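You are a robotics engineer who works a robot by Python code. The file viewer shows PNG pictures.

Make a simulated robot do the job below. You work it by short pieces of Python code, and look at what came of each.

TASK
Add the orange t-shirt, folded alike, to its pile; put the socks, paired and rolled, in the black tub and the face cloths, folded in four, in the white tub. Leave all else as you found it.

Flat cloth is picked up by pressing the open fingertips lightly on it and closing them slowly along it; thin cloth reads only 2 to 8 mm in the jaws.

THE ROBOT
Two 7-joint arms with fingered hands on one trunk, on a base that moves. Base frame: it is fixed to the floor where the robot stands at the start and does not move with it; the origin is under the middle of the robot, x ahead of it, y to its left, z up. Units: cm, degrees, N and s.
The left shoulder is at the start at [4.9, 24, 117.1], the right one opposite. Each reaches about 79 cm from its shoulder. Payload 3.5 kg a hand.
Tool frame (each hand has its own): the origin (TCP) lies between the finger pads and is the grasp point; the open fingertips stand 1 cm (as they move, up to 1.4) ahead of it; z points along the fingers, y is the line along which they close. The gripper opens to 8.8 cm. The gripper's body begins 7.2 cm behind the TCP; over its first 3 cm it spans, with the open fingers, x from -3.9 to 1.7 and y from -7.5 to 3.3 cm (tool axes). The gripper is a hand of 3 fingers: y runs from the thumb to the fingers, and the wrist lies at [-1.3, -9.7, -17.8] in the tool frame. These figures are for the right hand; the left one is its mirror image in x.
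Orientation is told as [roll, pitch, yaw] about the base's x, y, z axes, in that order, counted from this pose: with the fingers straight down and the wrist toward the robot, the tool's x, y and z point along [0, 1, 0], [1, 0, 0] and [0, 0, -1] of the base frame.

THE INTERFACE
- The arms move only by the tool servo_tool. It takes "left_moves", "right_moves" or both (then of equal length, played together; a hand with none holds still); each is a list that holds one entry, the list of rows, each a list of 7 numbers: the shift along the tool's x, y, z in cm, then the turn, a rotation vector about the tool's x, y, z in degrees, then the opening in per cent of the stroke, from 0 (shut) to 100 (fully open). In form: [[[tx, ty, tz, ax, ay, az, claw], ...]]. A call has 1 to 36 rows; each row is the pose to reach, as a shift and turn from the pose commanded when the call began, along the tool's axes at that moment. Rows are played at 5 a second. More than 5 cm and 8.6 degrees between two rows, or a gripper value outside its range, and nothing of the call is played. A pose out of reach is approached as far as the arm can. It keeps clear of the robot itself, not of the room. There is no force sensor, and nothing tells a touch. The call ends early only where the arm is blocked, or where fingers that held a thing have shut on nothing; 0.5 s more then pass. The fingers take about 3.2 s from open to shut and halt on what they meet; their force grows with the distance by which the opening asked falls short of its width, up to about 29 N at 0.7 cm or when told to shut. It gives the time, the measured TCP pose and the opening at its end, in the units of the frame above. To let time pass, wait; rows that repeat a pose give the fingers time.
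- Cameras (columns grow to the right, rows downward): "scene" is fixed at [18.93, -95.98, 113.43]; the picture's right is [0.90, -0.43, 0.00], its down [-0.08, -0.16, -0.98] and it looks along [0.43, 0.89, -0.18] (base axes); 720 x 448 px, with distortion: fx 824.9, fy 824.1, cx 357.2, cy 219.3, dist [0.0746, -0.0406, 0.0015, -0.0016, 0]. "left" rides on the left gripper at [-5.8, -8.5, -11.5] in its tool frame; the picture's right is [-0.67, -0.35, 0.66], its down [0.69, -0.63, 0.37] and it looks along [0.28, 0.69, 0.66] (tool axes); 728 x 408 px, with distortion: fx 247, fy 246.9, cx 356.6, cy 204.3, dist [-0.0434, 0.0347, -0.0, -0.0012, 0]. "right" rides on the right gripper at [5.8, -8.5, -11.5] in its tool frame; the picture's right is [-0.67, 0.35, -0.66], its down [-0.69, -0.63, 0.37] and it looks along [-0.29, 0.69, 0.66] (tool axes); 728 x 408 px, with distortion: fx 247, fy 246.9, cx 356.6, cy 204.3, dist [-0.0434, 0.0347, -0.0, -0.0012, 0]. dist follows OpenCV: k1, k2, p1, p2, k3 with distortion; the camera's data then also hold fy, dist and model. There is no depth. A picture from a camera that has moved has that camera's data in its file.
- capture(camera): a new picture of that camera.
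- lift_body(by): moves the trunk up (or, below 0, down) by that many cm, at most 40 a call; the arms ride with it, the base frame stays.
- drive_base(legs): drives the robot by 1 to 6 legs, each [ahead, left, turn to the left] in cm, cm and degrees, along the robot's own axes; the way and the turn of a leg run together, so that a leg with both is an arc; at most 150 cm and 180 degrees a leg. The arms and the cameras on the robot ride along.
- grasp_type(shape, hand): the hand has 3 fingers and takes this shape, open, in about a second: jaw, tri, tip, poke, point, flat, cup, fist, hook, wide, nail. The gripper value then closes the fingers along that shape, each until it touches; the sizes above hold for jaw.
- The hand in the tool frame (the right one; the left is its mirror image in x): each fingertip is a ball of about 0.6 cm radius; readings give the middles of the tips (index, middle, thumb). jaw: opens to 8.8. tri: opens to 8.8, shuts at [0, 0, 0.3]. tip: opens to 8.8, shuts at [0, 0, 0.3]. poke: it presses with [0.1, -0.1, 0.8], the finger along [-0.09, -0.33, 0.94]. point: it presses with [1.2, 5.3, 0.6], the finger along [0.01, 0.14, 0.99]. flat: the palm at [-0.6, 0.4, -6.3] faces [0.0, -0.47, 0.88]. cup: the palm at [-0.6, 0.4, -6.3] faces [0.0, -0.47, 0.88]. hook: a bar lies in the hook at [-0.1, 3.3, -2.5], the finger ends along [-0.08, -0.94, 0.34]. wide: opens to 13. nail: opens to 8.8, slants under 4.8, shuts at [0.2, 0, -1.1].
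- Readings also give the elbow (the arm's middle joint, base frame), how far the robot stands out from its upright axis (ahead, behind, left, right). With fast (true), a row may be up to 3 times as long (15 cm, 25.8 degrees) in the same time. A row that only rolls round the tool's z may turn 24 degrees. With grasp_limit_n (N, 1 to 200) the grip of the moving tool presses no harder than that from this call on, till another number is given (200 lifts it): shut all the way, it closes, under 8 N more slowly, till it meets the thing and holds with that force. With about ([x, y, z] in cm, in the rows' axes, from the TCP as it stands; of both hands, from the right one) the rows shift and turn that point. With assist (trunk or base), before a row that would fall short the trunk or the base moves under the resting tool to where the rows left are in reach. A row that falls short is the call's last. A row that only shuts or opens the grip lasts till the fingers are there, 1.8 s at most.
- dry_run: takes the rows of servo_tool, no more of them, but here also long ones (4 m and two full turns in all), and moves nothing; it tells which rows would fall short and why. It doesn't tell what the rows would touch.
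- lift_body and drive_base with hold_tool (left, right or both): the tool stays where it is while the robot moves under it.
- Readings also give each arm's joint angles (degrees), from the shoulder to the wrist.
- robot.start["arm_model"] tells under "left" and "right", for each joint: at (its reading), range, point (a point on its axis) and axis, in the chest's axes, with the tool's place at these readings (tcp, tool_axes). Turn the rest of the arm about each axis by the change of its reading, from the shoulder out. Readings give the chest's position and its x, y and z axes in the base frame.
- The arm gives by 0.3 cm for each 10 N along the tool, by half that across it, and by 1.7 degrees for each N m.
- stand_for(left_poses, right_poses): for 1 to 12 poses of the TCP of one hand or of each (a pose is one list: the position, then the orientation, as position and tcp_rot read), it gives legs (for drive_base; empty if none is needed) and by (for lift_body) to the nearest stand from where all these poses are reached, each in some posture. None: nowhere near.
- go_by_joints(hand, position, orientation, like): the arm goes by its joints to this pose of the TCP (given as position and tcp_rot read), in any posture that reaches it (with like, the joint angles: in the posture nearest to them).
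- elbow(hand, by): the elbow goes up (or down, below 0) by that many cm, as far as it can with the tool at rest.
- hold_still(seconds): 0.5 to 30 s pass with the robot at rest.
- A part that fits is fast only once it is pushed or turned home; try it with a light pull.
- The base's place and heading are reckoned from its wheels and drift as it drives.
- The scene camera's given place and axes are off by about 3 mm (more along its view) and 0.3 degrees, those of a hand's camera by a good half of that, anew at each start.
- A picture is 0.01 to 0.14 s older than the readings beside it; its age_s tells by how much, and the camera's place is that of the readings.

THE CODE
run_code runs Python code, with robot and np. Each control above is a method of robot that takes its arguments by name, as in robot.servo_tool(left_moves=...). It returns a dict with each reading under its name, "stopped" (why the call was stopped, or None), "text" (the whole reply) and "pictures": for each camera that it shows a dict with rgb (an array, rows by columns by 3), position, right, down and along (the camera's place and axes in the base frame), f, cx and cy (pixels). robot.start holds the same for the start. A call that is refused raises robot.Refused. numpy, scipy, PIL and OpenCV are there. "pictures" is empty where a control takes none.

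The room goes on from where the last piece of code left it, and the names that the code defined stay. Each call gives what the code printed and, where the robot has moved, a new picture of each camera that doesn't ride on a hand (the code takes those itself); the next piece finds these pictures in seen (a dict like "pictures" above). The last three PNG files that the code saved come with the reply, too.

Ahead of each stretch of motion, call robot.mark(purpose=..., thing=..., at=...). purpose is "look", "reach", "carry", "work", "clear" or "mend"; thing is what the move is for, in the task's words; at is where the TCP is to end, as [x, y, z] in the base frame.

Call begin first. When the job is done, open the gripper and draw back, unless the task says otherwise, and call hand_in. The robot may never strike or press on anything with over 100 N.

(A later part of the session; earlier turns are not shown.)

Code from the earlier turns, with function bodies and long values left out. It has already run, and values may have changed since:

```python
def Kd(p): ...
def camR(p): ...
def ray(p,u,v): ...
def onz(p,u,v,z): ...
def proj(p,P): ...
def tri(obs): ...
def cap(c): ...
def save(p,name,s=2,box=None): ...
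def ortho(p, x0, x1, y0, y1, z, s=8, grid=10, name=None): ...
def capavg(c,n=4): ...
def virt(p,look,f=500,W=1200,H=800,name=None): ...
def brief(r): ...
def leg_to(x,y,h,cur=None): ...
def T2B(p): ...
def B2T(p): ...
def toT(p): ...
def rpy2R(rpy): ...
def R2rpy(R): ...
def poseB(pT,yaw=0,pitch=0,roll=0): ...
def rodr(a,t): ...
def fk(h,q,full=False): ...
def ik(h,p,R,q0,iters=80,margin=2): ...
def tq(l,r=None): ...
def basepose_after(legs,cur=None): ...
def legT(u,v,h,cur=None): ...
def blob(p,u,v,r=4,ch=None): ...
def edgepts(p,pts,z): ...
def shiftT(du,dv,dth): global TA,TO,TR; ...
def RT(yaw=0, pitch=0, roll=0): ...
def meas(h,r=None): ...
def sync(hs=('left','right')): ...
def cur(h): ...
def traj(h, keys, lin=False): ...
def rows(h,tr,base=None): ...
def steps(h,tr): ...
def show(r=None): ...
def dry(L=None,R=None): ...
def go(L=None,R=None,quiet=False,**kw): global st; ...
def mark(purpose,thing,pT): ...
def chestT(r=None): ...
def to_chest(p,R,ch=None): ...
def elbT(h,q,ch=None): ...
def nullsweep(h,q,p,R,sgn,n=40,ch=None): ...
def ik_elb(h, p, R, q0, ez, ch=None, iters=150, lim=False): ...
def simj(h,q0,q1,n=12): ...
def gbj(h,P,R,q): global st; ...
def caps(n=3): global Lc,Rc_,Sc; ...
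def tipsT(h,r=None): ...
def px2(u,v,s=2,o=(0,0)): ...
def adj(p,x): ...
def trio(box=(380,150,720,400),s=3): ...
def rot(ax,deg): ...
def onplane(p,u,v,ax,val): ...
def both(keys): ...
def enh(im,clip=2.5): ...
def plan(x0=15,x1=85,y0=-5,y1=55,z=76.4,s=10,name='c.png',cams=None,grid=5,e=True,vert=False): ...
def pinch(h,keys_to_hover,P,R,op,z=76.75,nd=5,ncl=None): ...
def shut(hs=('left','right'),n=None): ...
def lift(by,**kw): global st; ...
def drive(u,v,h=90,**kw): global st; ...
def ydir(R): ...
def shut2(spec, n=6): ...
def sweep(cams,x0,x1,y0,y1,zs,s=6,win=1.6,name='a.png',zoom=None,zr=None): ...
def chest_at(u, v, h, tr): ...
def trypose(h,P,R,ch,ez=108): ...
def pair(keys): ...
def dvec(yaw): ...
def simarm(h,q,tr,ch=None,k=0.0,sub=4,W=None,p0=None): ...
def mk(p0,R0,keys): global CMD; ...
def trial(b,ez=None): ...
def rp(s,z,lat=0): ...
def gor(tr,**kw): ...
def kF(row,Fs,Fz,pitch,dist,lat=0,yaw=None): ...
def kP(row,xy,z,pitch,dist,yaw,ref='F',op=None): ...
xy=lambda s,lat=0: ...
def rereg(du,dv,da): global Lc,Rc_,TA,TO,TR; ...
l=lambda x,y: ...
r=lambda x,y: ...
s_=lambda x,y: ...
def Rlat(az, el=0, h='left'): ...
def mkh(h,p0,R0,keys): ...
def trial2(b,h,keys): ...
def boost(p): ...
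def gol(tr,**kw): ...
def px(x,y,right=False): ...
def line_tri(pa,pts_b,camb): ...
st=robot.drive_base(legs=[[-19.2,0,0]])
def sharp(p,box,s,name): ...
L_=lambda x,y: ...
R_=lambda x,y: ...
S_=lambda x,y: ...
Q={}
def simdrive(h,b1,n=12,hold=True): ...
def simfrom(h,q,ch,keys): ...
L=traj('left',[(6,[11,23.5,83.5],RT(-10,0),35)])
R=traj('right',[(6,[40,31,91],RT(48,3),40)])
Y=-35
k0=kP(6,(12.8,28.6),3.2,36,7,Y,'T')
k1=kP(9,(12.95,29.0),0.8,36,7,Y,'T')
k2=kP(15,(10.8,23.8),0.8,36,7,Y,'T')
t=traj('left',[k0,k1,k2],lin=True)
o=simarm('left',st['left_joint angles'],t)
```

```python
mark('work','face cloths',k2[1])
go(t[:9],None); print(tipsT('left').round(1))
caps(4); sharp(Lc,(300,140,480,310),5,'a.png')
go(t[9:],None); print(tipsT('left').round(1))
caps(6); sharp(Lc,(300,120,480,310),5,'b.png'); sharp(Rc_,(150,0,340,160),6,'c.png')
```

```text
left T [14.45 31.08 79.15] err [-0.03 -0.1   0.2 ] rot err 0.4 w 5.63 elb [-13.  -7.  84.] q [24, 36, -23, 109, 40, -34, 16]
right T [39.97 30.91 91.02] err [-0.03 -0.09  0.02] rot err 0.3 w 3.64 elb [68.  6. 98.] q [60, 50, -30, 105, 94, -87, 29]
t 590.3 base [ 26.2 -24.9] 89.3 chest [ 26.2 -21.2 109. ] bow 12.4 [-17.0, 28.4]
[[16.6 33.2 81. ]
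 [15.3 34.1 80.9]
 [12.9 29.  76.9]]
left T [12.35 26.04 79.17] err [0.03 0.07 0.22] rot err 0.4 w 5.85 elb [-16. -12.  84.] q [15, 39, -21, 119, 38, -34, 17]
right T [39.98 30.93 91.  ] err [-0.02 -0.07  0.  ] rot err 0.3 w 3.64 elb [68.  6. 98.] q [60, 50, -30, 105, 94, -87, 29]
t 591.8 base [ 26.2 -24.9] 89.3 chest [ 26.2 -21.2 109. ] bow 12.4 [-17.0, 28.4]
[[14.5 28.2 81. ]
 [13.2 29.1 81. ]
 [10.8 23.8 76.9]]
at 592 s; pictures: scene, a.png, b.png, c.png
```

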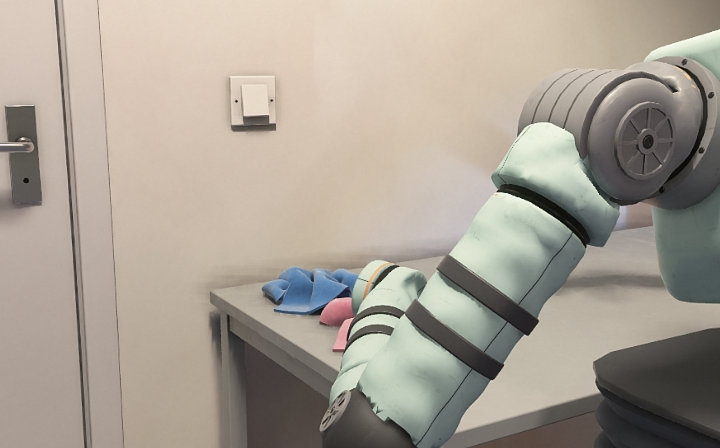

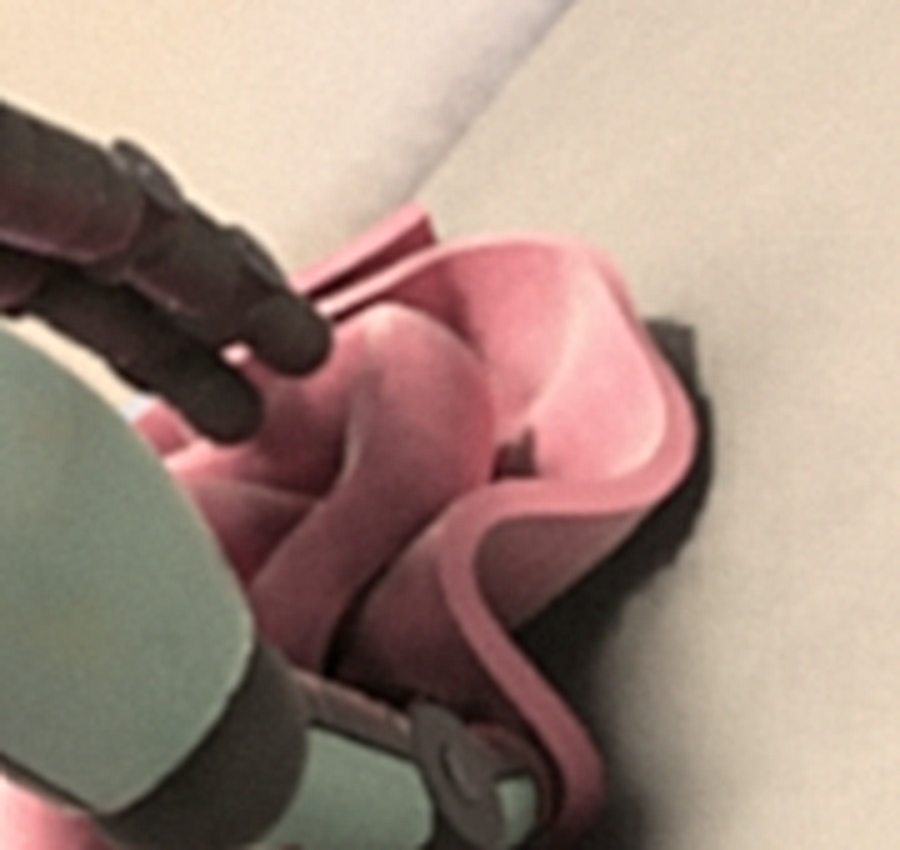

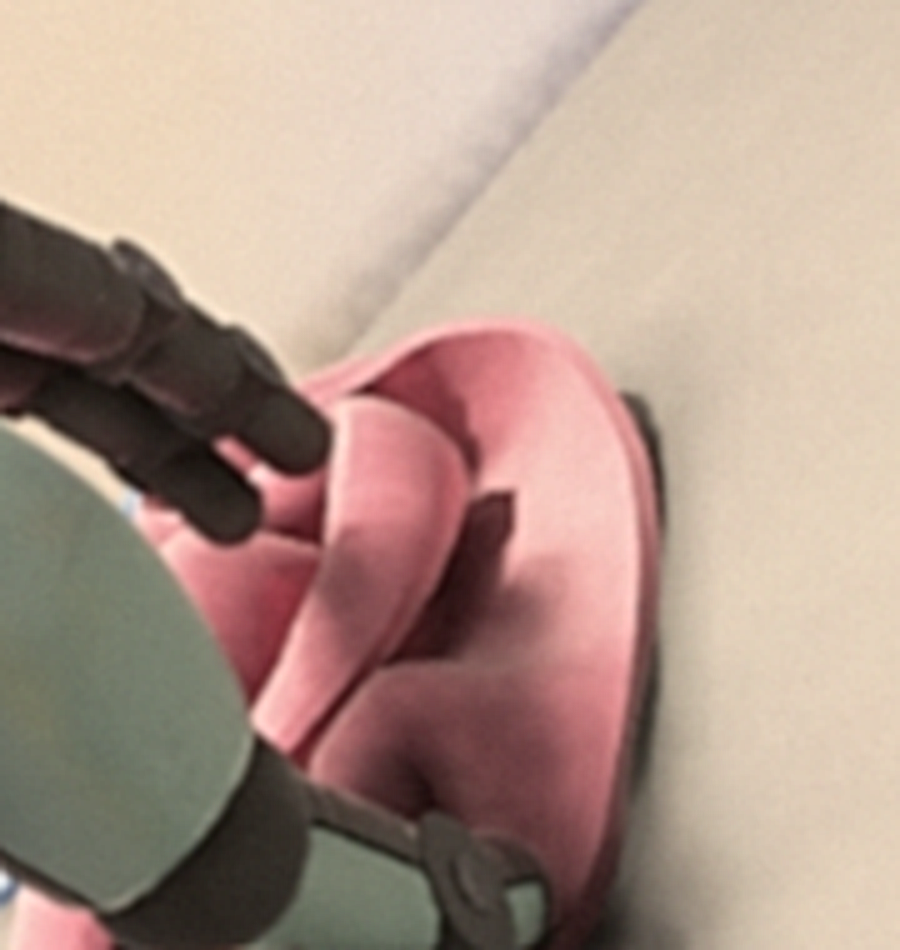

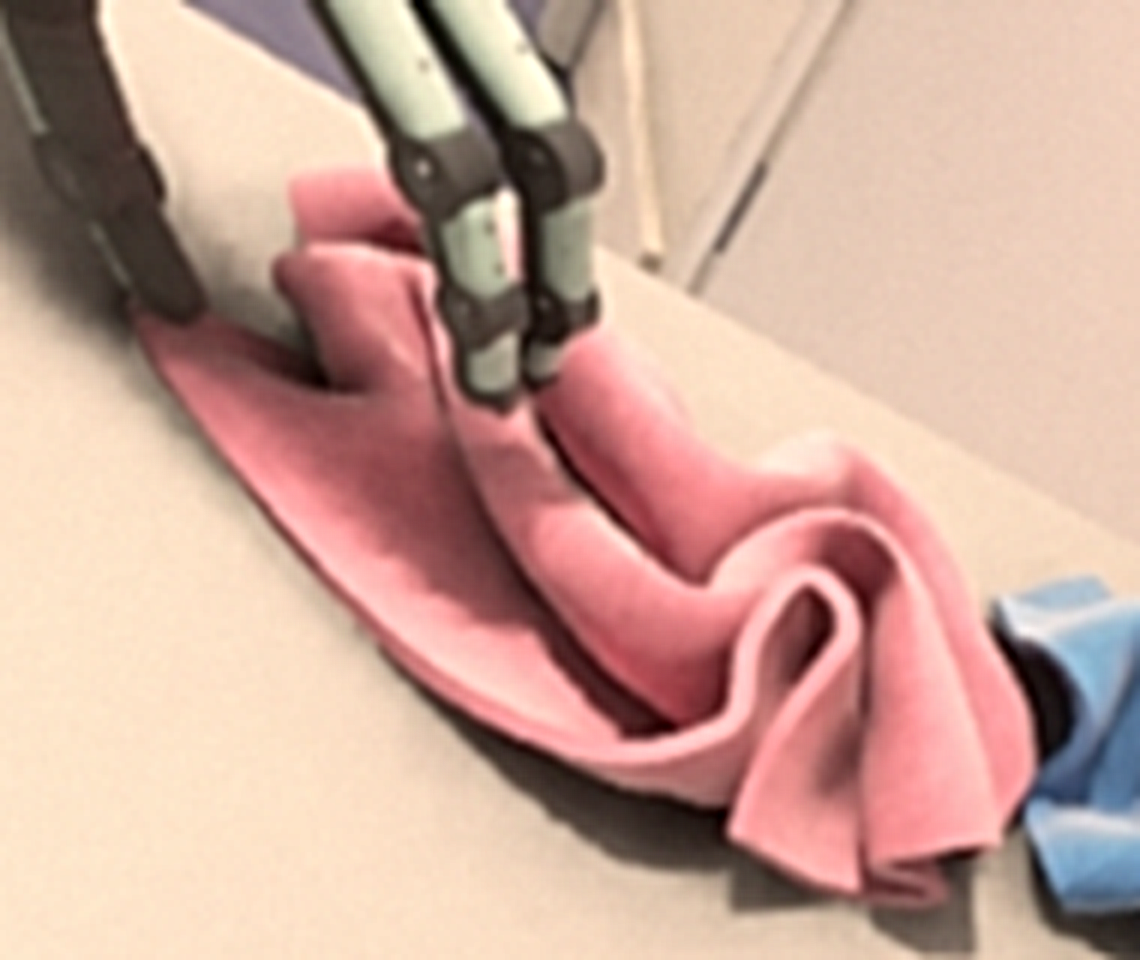

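```python
p,Rm=cur('left')
t=traj('left',[(2,p+[0,-0.5,2.2],RT(-33,32),55),(8,[10.8,22.3,81.5],RT(-8,3),42)])
mark('reach','face cloths',[11.3,24,76.9])
gol(t)
caps(8); sharp(Lc,(300,80,480,300),5,'b.png'); sharp(Rc_,(150,0,340,160),6,'c.png'); plan(0,30,15,45,76.3,s=18,name='a.png')
```

```text
steps (np.float64(1.4), np.float64(6.4)) lowest elbow [-7. -5. 82.] max err 0.00 qend [  27.   23.  -17.  129.   53. -119.   68.]
left T [10.79 22.36 81.43] err [-0.01  0.06 -0.07] rot err 0.3 w 3.72 elb [-7. -5. 82.] q [27, 23, -16, 130, 53, -120, 68]
right T [39.99 30.97 90.99] err [-0.01 -0.03 -0.01] rot err 0.4 w 3.64 elb [68.  6. 98.] q [60, 50, -30, 105, 94, -88, 29]
t 594.4 base [ 26.2 -24.9] 89.3 chest [ 26.3 -21.1 108.9] bow 12.5 [-17.0, 28.4]
at 594 s; pictures: scene, b.png, c.png, a.png
```

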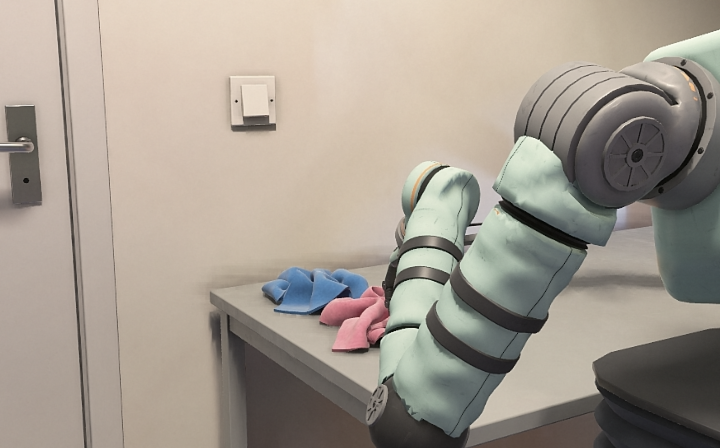

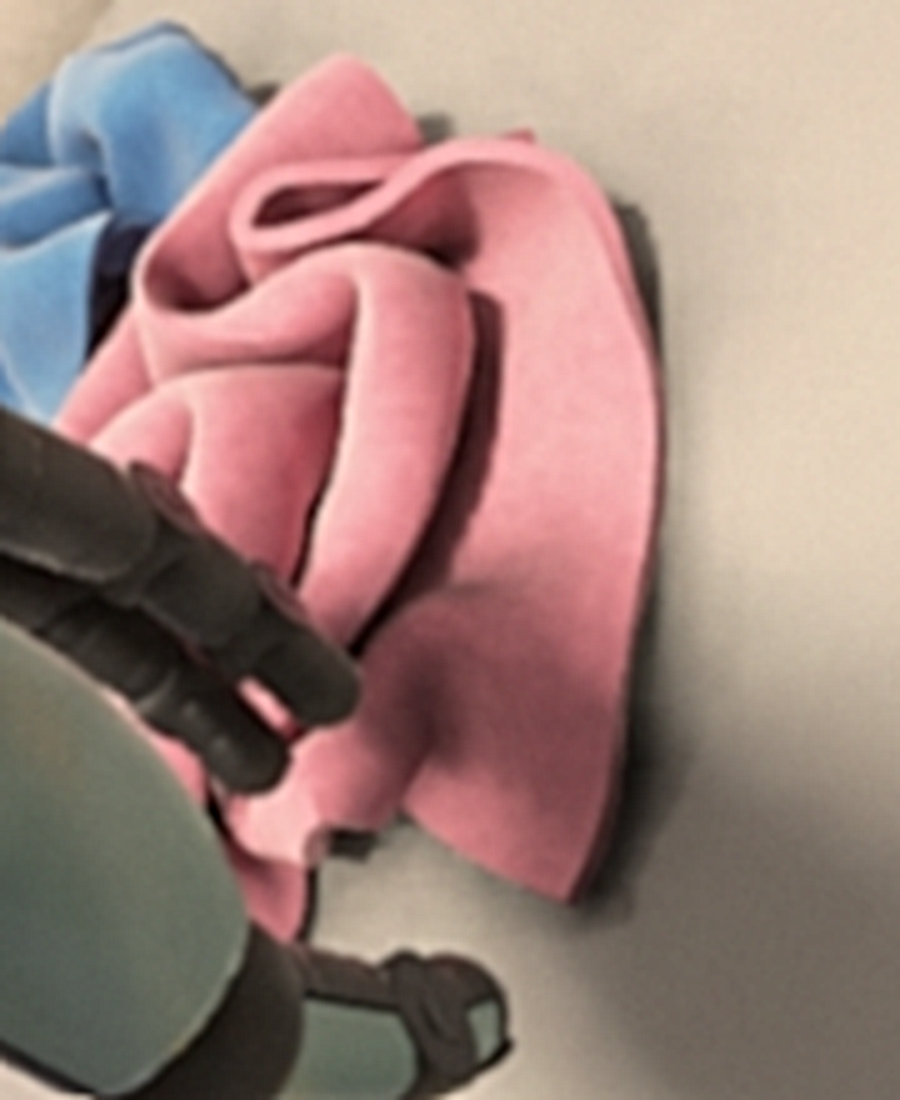

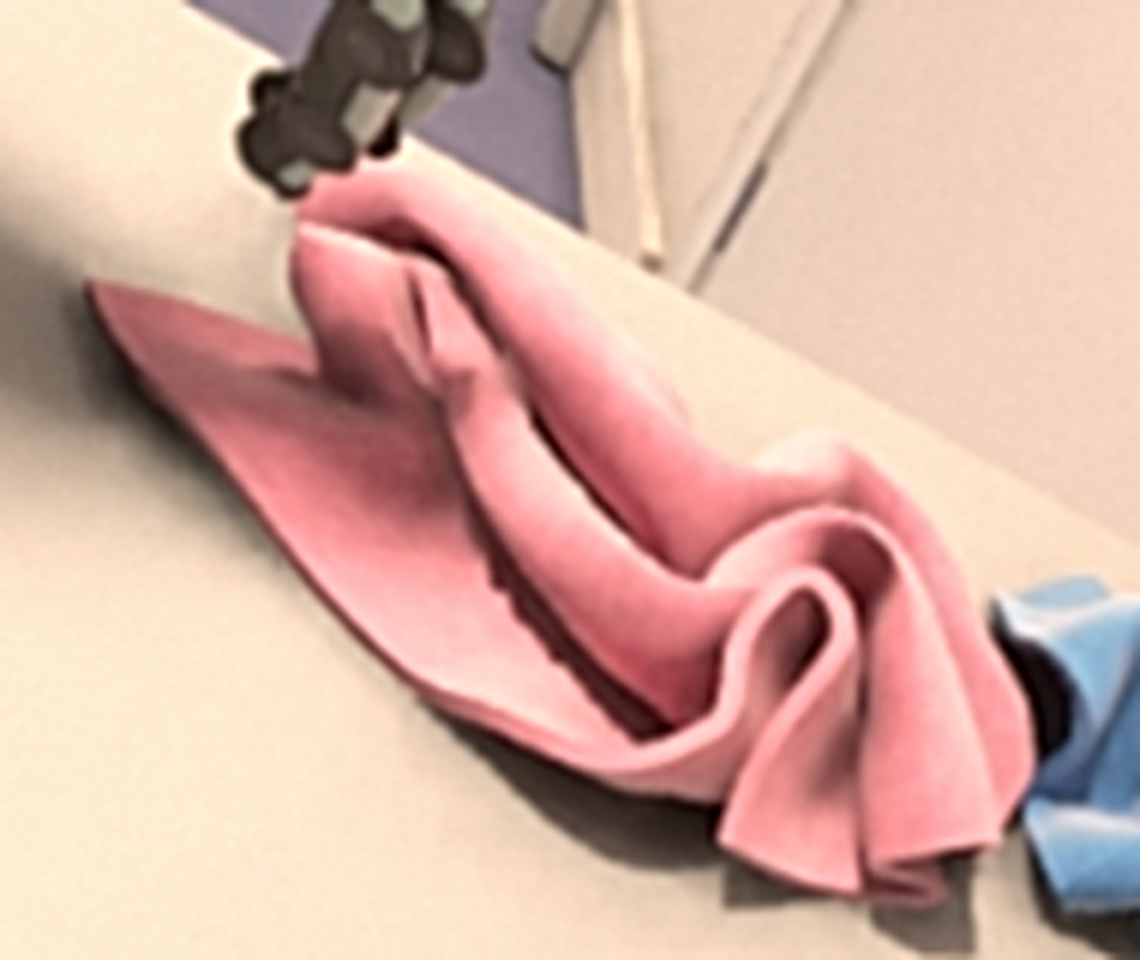

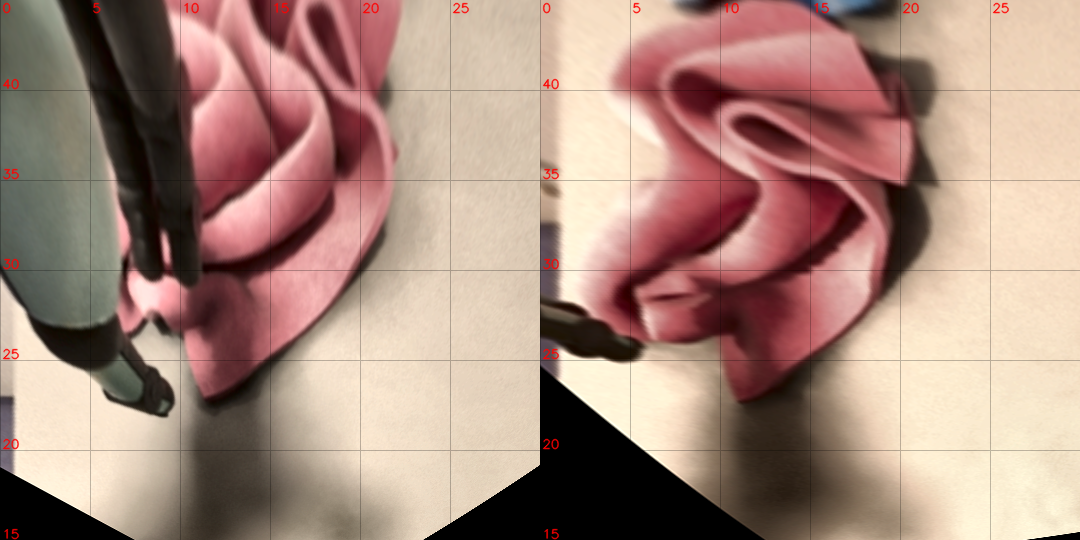

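```python
P=np.array([11.85,23.9,76.9]); Rm=RT(-8,2)
t=traj('left',[(2,P+[0,-0.1,2.2],Rm,42),(4,P,Rm,42),(11,P,Rm,0),(12,P,Rm,0)],lin=True)
gol(t,grasp_limit_n=12); print(tipsT('left').round(1))
caps(4); sharp(Lc,(300,120,480,320),5,'b.png'); sharp(Rc_,(150,0,340,160),6,'c.png')
L_=lambda x,y:(Lc,300+x/5,120+y/5); R_=lambda x,y:(Rc_,150+x/6,y/6)
```

```text
steps (np.float64(1.5), np.float64(0.5)) lowest elbow [-7. -6. 82.] max err 0.00 qend [  27.   24.  -21.  121.   44. -107.   64.]
left T [11.84 23.93 77.06] err [-0.01  0.03  0.16] rot err 0.3 w 1.09 elb [-7. -6. 82.] q [26, 24, -21, 122, 44, -108, 64]
right T [40.01 30.92 91.02] err [ 0.01 -0.08  0.02] rot err 0.3 w 3.64 elb [68.  6. 98.] q [60, 50, -30, 105, 94, -88, 29]
t 598.1 base [ 26.2 -24.9] 89.3 chest [ 26.3 -21.1 108.9] bow 12.4 [-17.0, 28.4]
[[12.5 24.8 76.9]
 [11.1 25.1 76.9]
 [12.  23.6 77.1]]
at 598 s; pictures: scene, b.png, c.png
```

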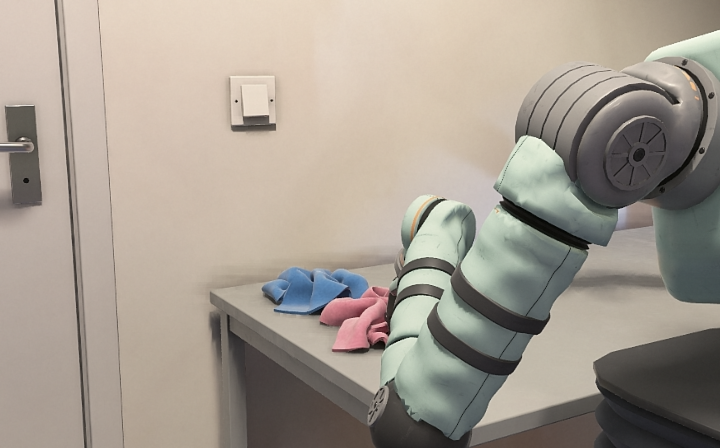

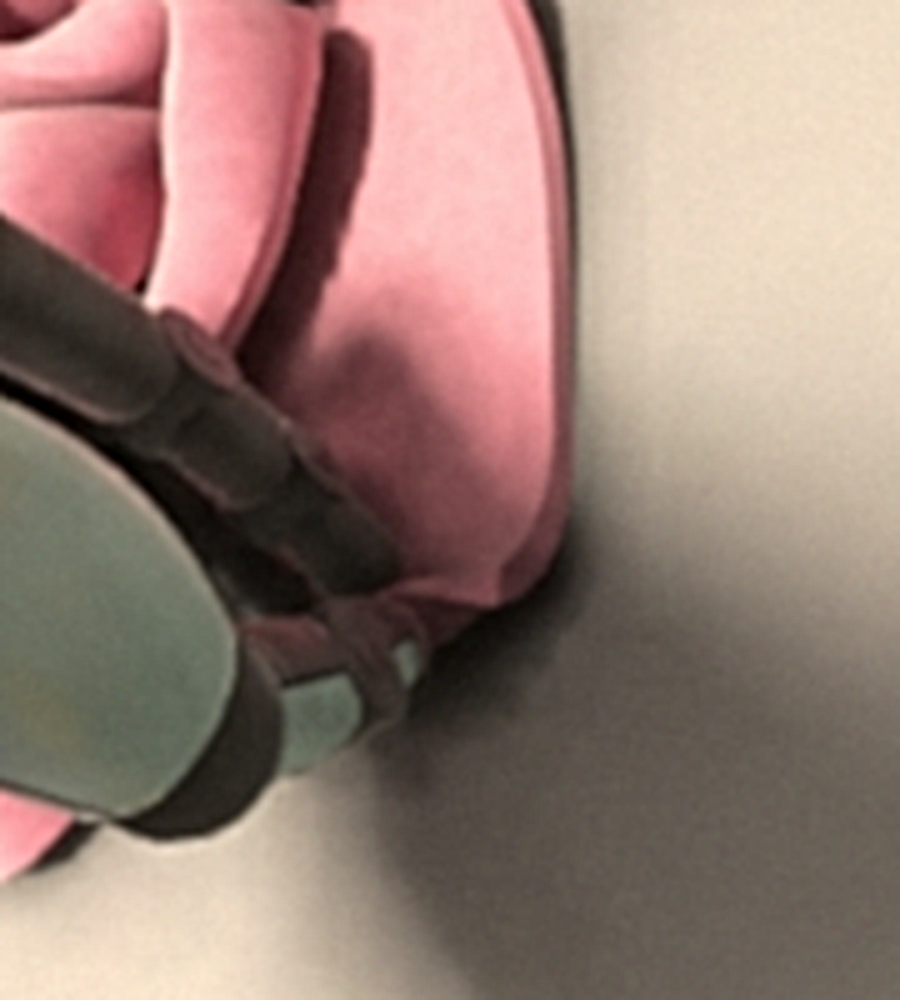

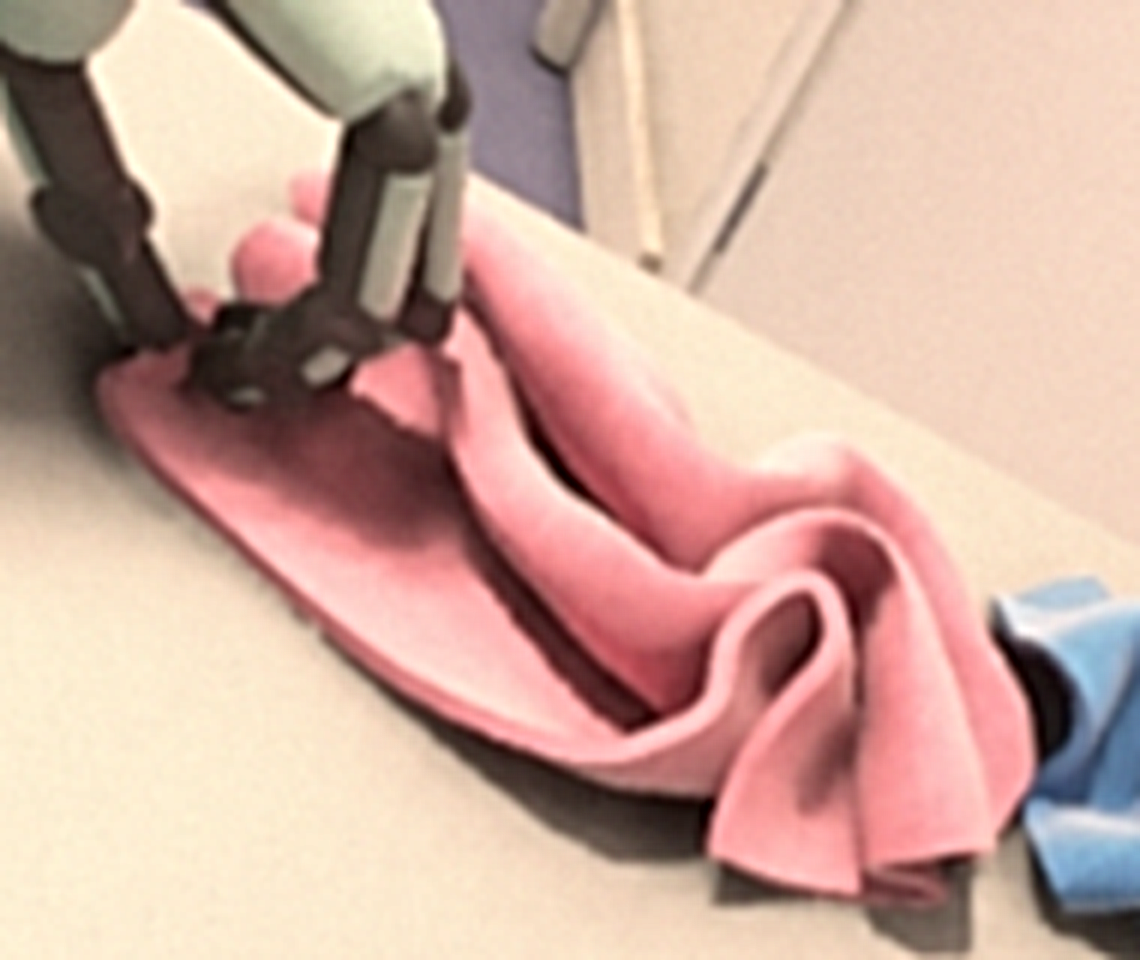

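```python
L=traj('left',[(2,[11.6,23.7,78.4],RT(-8,3),0),(10,[7.5,21.5,80.5],RT(-22,10),0)])
R=traj('right',[(10,[27,32.5,85],RT(32,8),42)])
for h,t in (('left',L),('right',R)):
    o=simarm(h,st[h+'_joint angles'],t)
    for x in o[1::4]: print(h,x[0].round(0),x[1].round(0),round(x[2],2),x[3].round(0))
mark('reach','face cloths',[20,35,77])
go(L,R)
caps(8); sharp(Lc,(300,20,520,300),4,'b.png'); sharp(Rc_,(150,40,420,260),4,'c.png'); plan(0,30,15,45,76.8,s=18,name='a.png')
```

```text
left [  27.   24.  -20.  123.   46. -109.   64.] [-7. -6. 82.] 0.0 [ 9. 13. 96.]
left [  24.   29.  -17.  128.   50. -102.   56.] [-11.  -7.  83.] 0.0 [ 6. 12. 96.]
left [ 18.  37. -12. 131.  54. -90.  45.] [-14. -10.  84.] 0.0 [ 2. 10. 96.]
right [ 60.  46. -33. 104.  86. -86.  35.] [66.  7. 97.] 0.0 [ 46.  24. 107.]
right [ 61.  38. -38. 103.  72. -85.  46.] [62.  8. 95.] 0.0 [ 40.  24. 104.]
right [ 62.  29. -42.  99.  59. -85.  56.] [58.  9. 93.] 0.0 [ 34.  23. 101.]
left T [ 7.46 21.52 80.42] err [-0.04  0.02 -0.08] rot err 0.3 w 0.78 elb [-14. -10.  84.] q [18, 36, -12, 132, 55, -90, 45]
right T [26.92 32.5  85.02] err [-0.08 -0.    0.02] rot err 0.2 w 3.72 elb [58.  9. 93.] q [62, 29, -42, 100, 59, -86, 56]
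t 600.7 base [ 26.2 -24.9] 89.3 chest [ 26.2 -21.1 108.9] bow 12.4 [-17.0, 28.4]
at 601 s; pictures: scene, b.png, c.png, a.png
```

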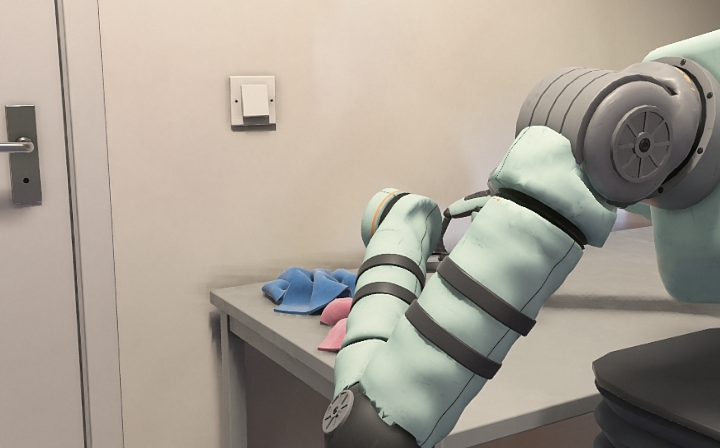

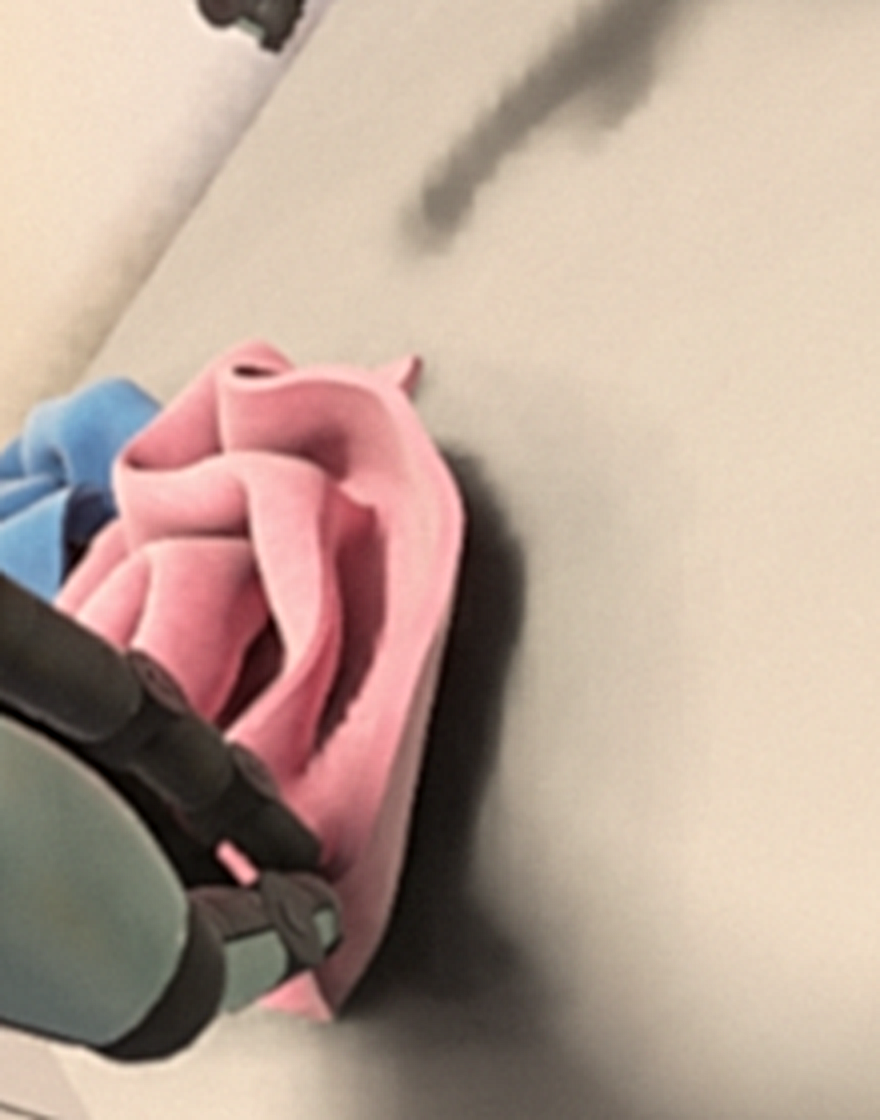

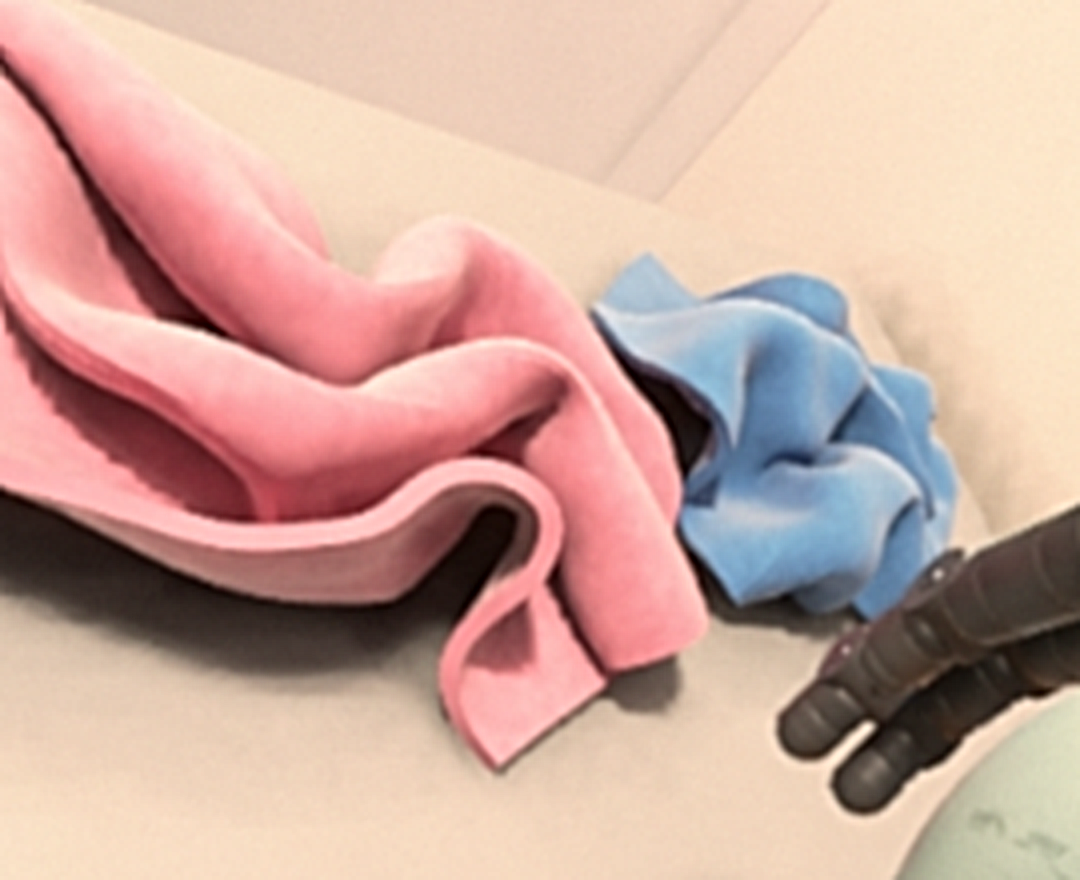

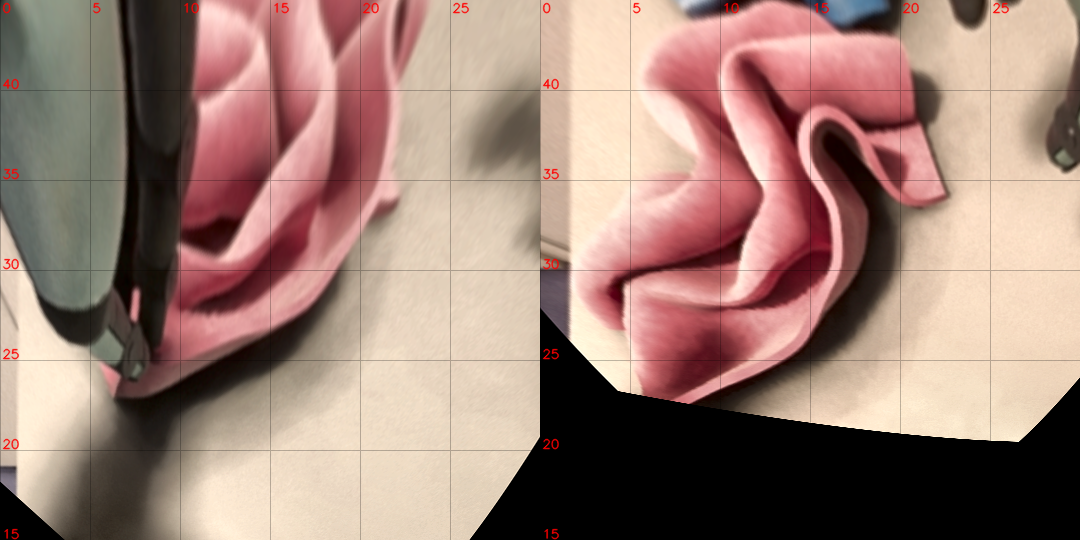

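```python
L_=lambda x,y:(Lc,300+x/4,20+y/4); R_=lambda x,y:(Rc_,150+x/4,40+y/4)
print(tri([L_(417,360),R_(500,768)]), onz(*R_(607,680),76.3).round(1), onz(*R_(450,690),76.4).round(1))
P=np.array([21.25,34.7,76.9]); Rm=RT(20,2)
t=traj('right',[(4,P+[0.6,-0.3,3.0],Rm,42),(7,P,Rm,42)])
gor(t)
t=traj('right',[(7,P,Rm,0),(8,P,Rm,0),(10,P+[0.2,-0.2,1.6],Rm,0)],lin=True)
gor(t,grasp_limit_n=12); print(tipsT('right').round(1))
caps(6); trio()
```

```text
(array([22.51423709, 34.67507161, 76.17688055]), array([0.02, 0.02])) [20.9 38.7 76.3] [20.5 34.1 76.4]
steps (np.float64(2.4), np.float64(3.4)) lowest elbow [49.  9. 92.] max err 0.00 qend [ 65.  13. -48.  76.  46. -82.  66.]
left T [ 7.38 21.48 80.44] err [-0.12 -0.02 -0.06] rot err 0.1 w 0.78 elb [-14. -10.  84.] q [18, 36, -12, 132, 54, -90, 45]
right T [21.14 34.71 77.08] err [-0.11  0.01  0.18] rot err 0.3 w 3.72 elb [49.  9. 92.] q [65, 13, -48, 77, 46, -83, 66]
t 602.6 base [ 26.2 -24.9] 89.3 chest [ 26.1 -21.2 109. ] bow 12.4 [-17.0, 28.4]
steps (np.float64(0.8), np.float64(0.0)) lowest elbow [49.  9. 92.] max err 0.00 qend [ 65.  14. -47.  78.  48. -85.  66.]
left T [ 7.37 21.52 80.43] err [-0.13  0.02 -0.07] rot err 0.1 w 0.78 elb [-14. -10.  84.] q [18, 36, -12, 132, 54, -90, 45]
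right T [21.33 34.44 78.46] err [-0.12 -0.06 -0.04] rot err 0.3 w 1.04 elb [50.  9. 92.] q [65, 14, -47, 79, 48, -86, 67]
t 605.7 base [ 26.2 -24.9] 89.3 chest [ 26.1 -21.1 108.9] bow 12.4 [-17.0, 28.4]
[[20.6 35.1 78.3]
 [21.9 35.7 78.4]
 [21.3 34.  78.4]]
at 606 s; pictures: scene, a.png, b.png
```

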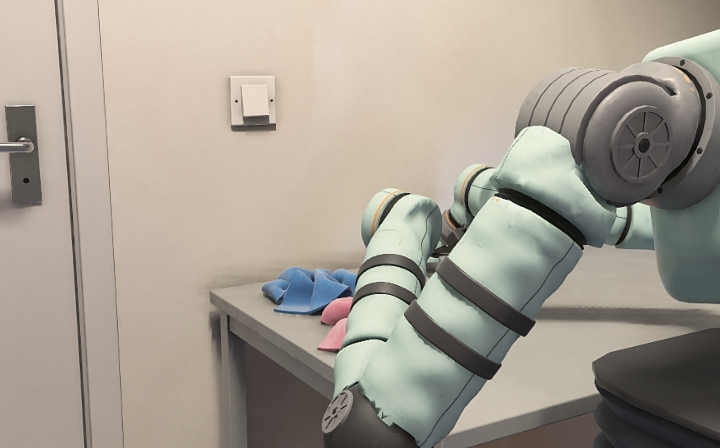

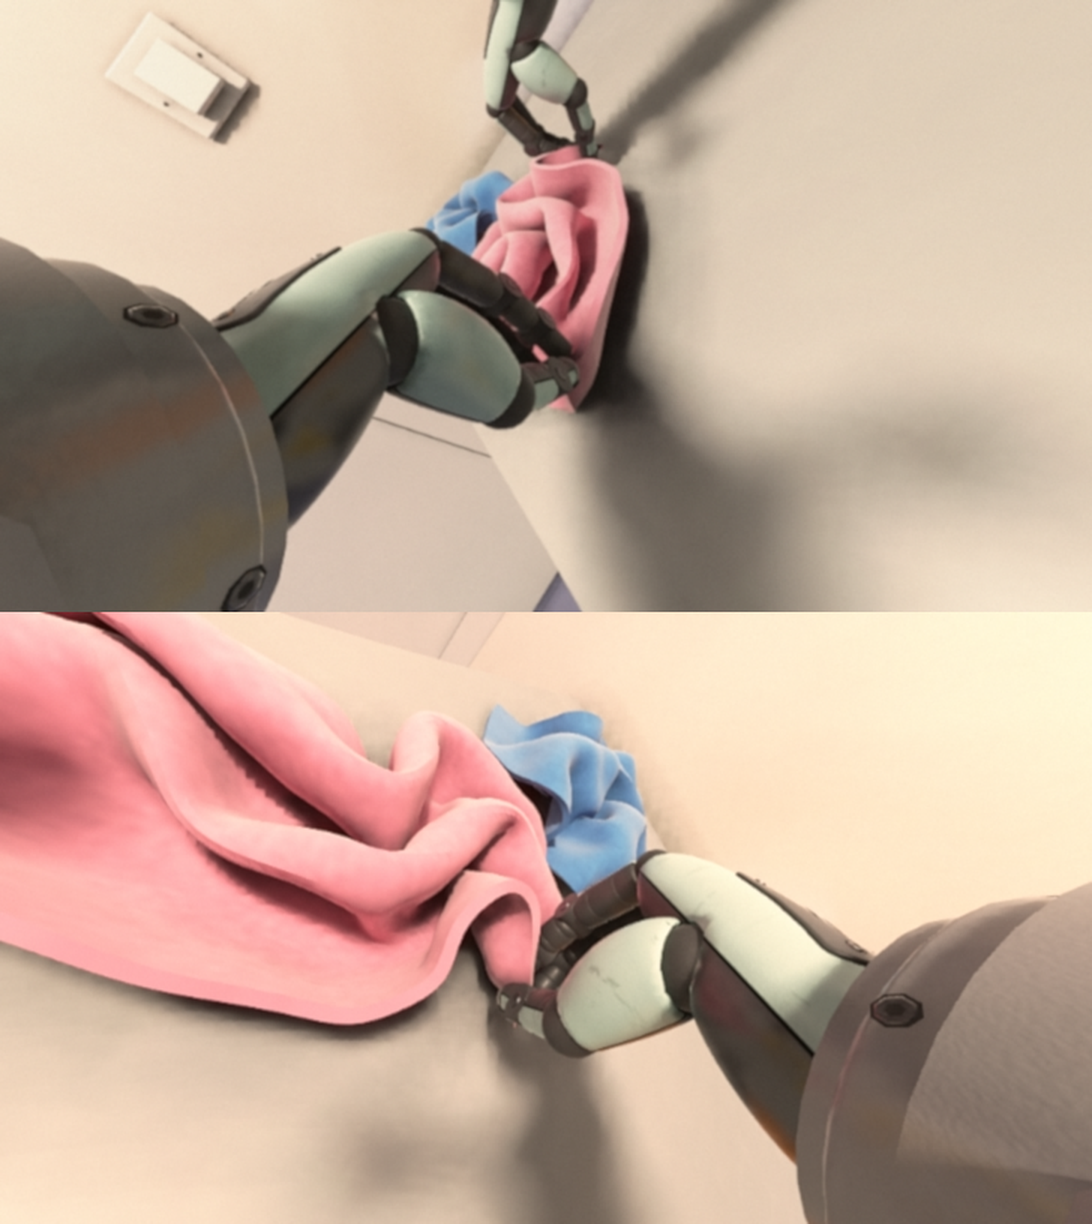

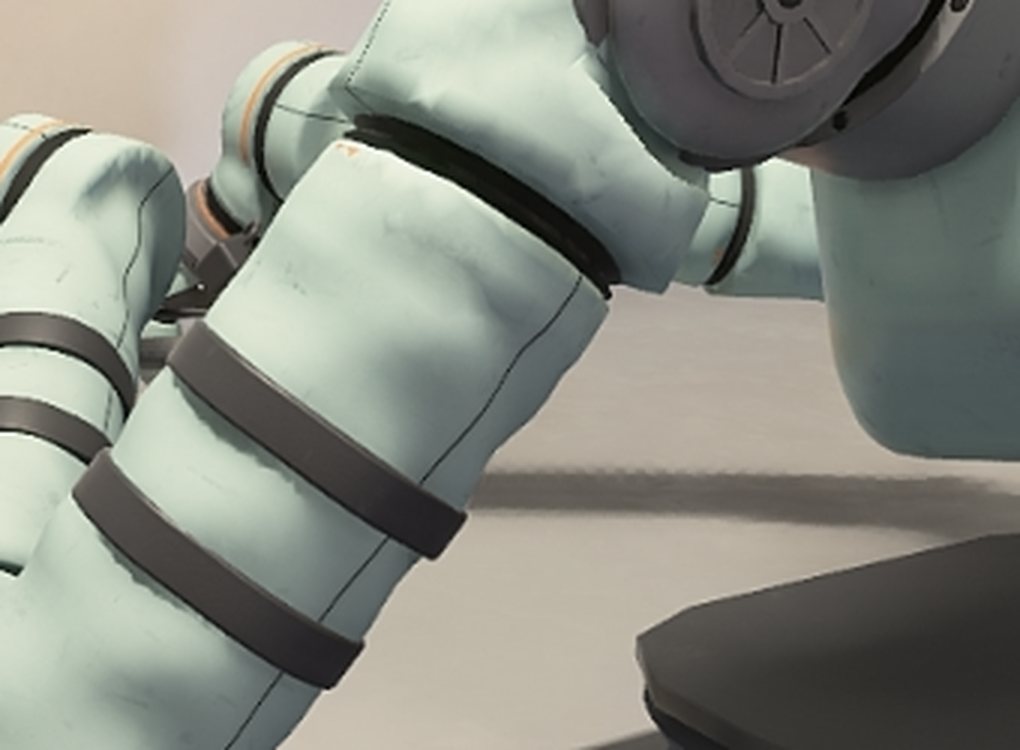

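```python
UC=26.5
L=traj('left',[(6,[11,24.5,88],RT(-12,12),0),(14,[15.2,27,100],RT(0,18),0)])
R=traj('right',[(6,[30,32.5,88],RT(10,10),0),(14,[37.8,27,100],RT(0,18),0)])
for h,t in (('left',L),('right',R)):
    o=simarm(h,st[h+'_joint angles'],t)
    for x in o[1::4]: print(h,x[0].round(0),x[1].round(0),round(x[2],2),x[3].round(0))
print([round(float(np.linalg.norm(a[0]-b[0])),1) for a,b in zip(L,R)])
mark('work','face cloths',[38,27,109])
go(L,R)
caps(4); trio((260,60,620,400),3)
```

```text
left [ 23.  34. -13. 132.  54. -98.  53.] [-13.  -7.  84.] 0.0 [ 3. 11. 99.]
left [  34.   29.  -15.  133.   57. -117.   68.] [-9. -2. 84.] 0.0 [  7.  12. 103.]
left [  45.   22.  -15.  132.   61. -136.   82.] [-5.  3. 86.] 0.0 [ 10.  12. 108.]
left [  55.   10.  -12.  129.   65. -159.   94.] [ 3.  7. 88.] 0.0 [ 14.  12. 114.]
right [ 63.  19. -44.  89.  49. -93.  72.] [52.  9. 92.] 0.0 [29. 24. 99.]
right [  60.   25.  -37.  106.   52. -108.   82.] [56.  8. 91.] 0.0 [ 33.  20. 104.]
right [  59.   28.  -30.  118.   61. -125.   92.] [58.  8. 92.] 0.0 [ 37.  17. 109.]
right [  60.   28.  -22.  129.   77. -151.  108.] [58.  8. 93.] 0.0 [ 39.  12. 114.]
[19.4, 19.6, 19.8, 20.1, 20.4, 20.6, 20.9, 21.1, 21.4, 21.6, 21.9, 22.1, 22.4, 22.6]
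left T [15.19 26.99 99.96] err [-0.01 -0.01 -0.04] rot err 0.2 w 0.78 elb [ 2.  7. 88.] q [56, 10, -12, 130, 68, -161, 97]
right T [37.79 27.01 99.97] err [-0.01  0.01 -0.03] rot err 0.4 w 0.9 elb [59.  9. 94.] q [62, 30, -24, 130, 79, -151, 111]
t 609.6 base [ 26.2 -24.9] 89.3 chest [ 26.3 -21.  108.9] bow 12.5 [-17.0, 28.4]
at 610 s; pictures: scene, a.png, b.png
```

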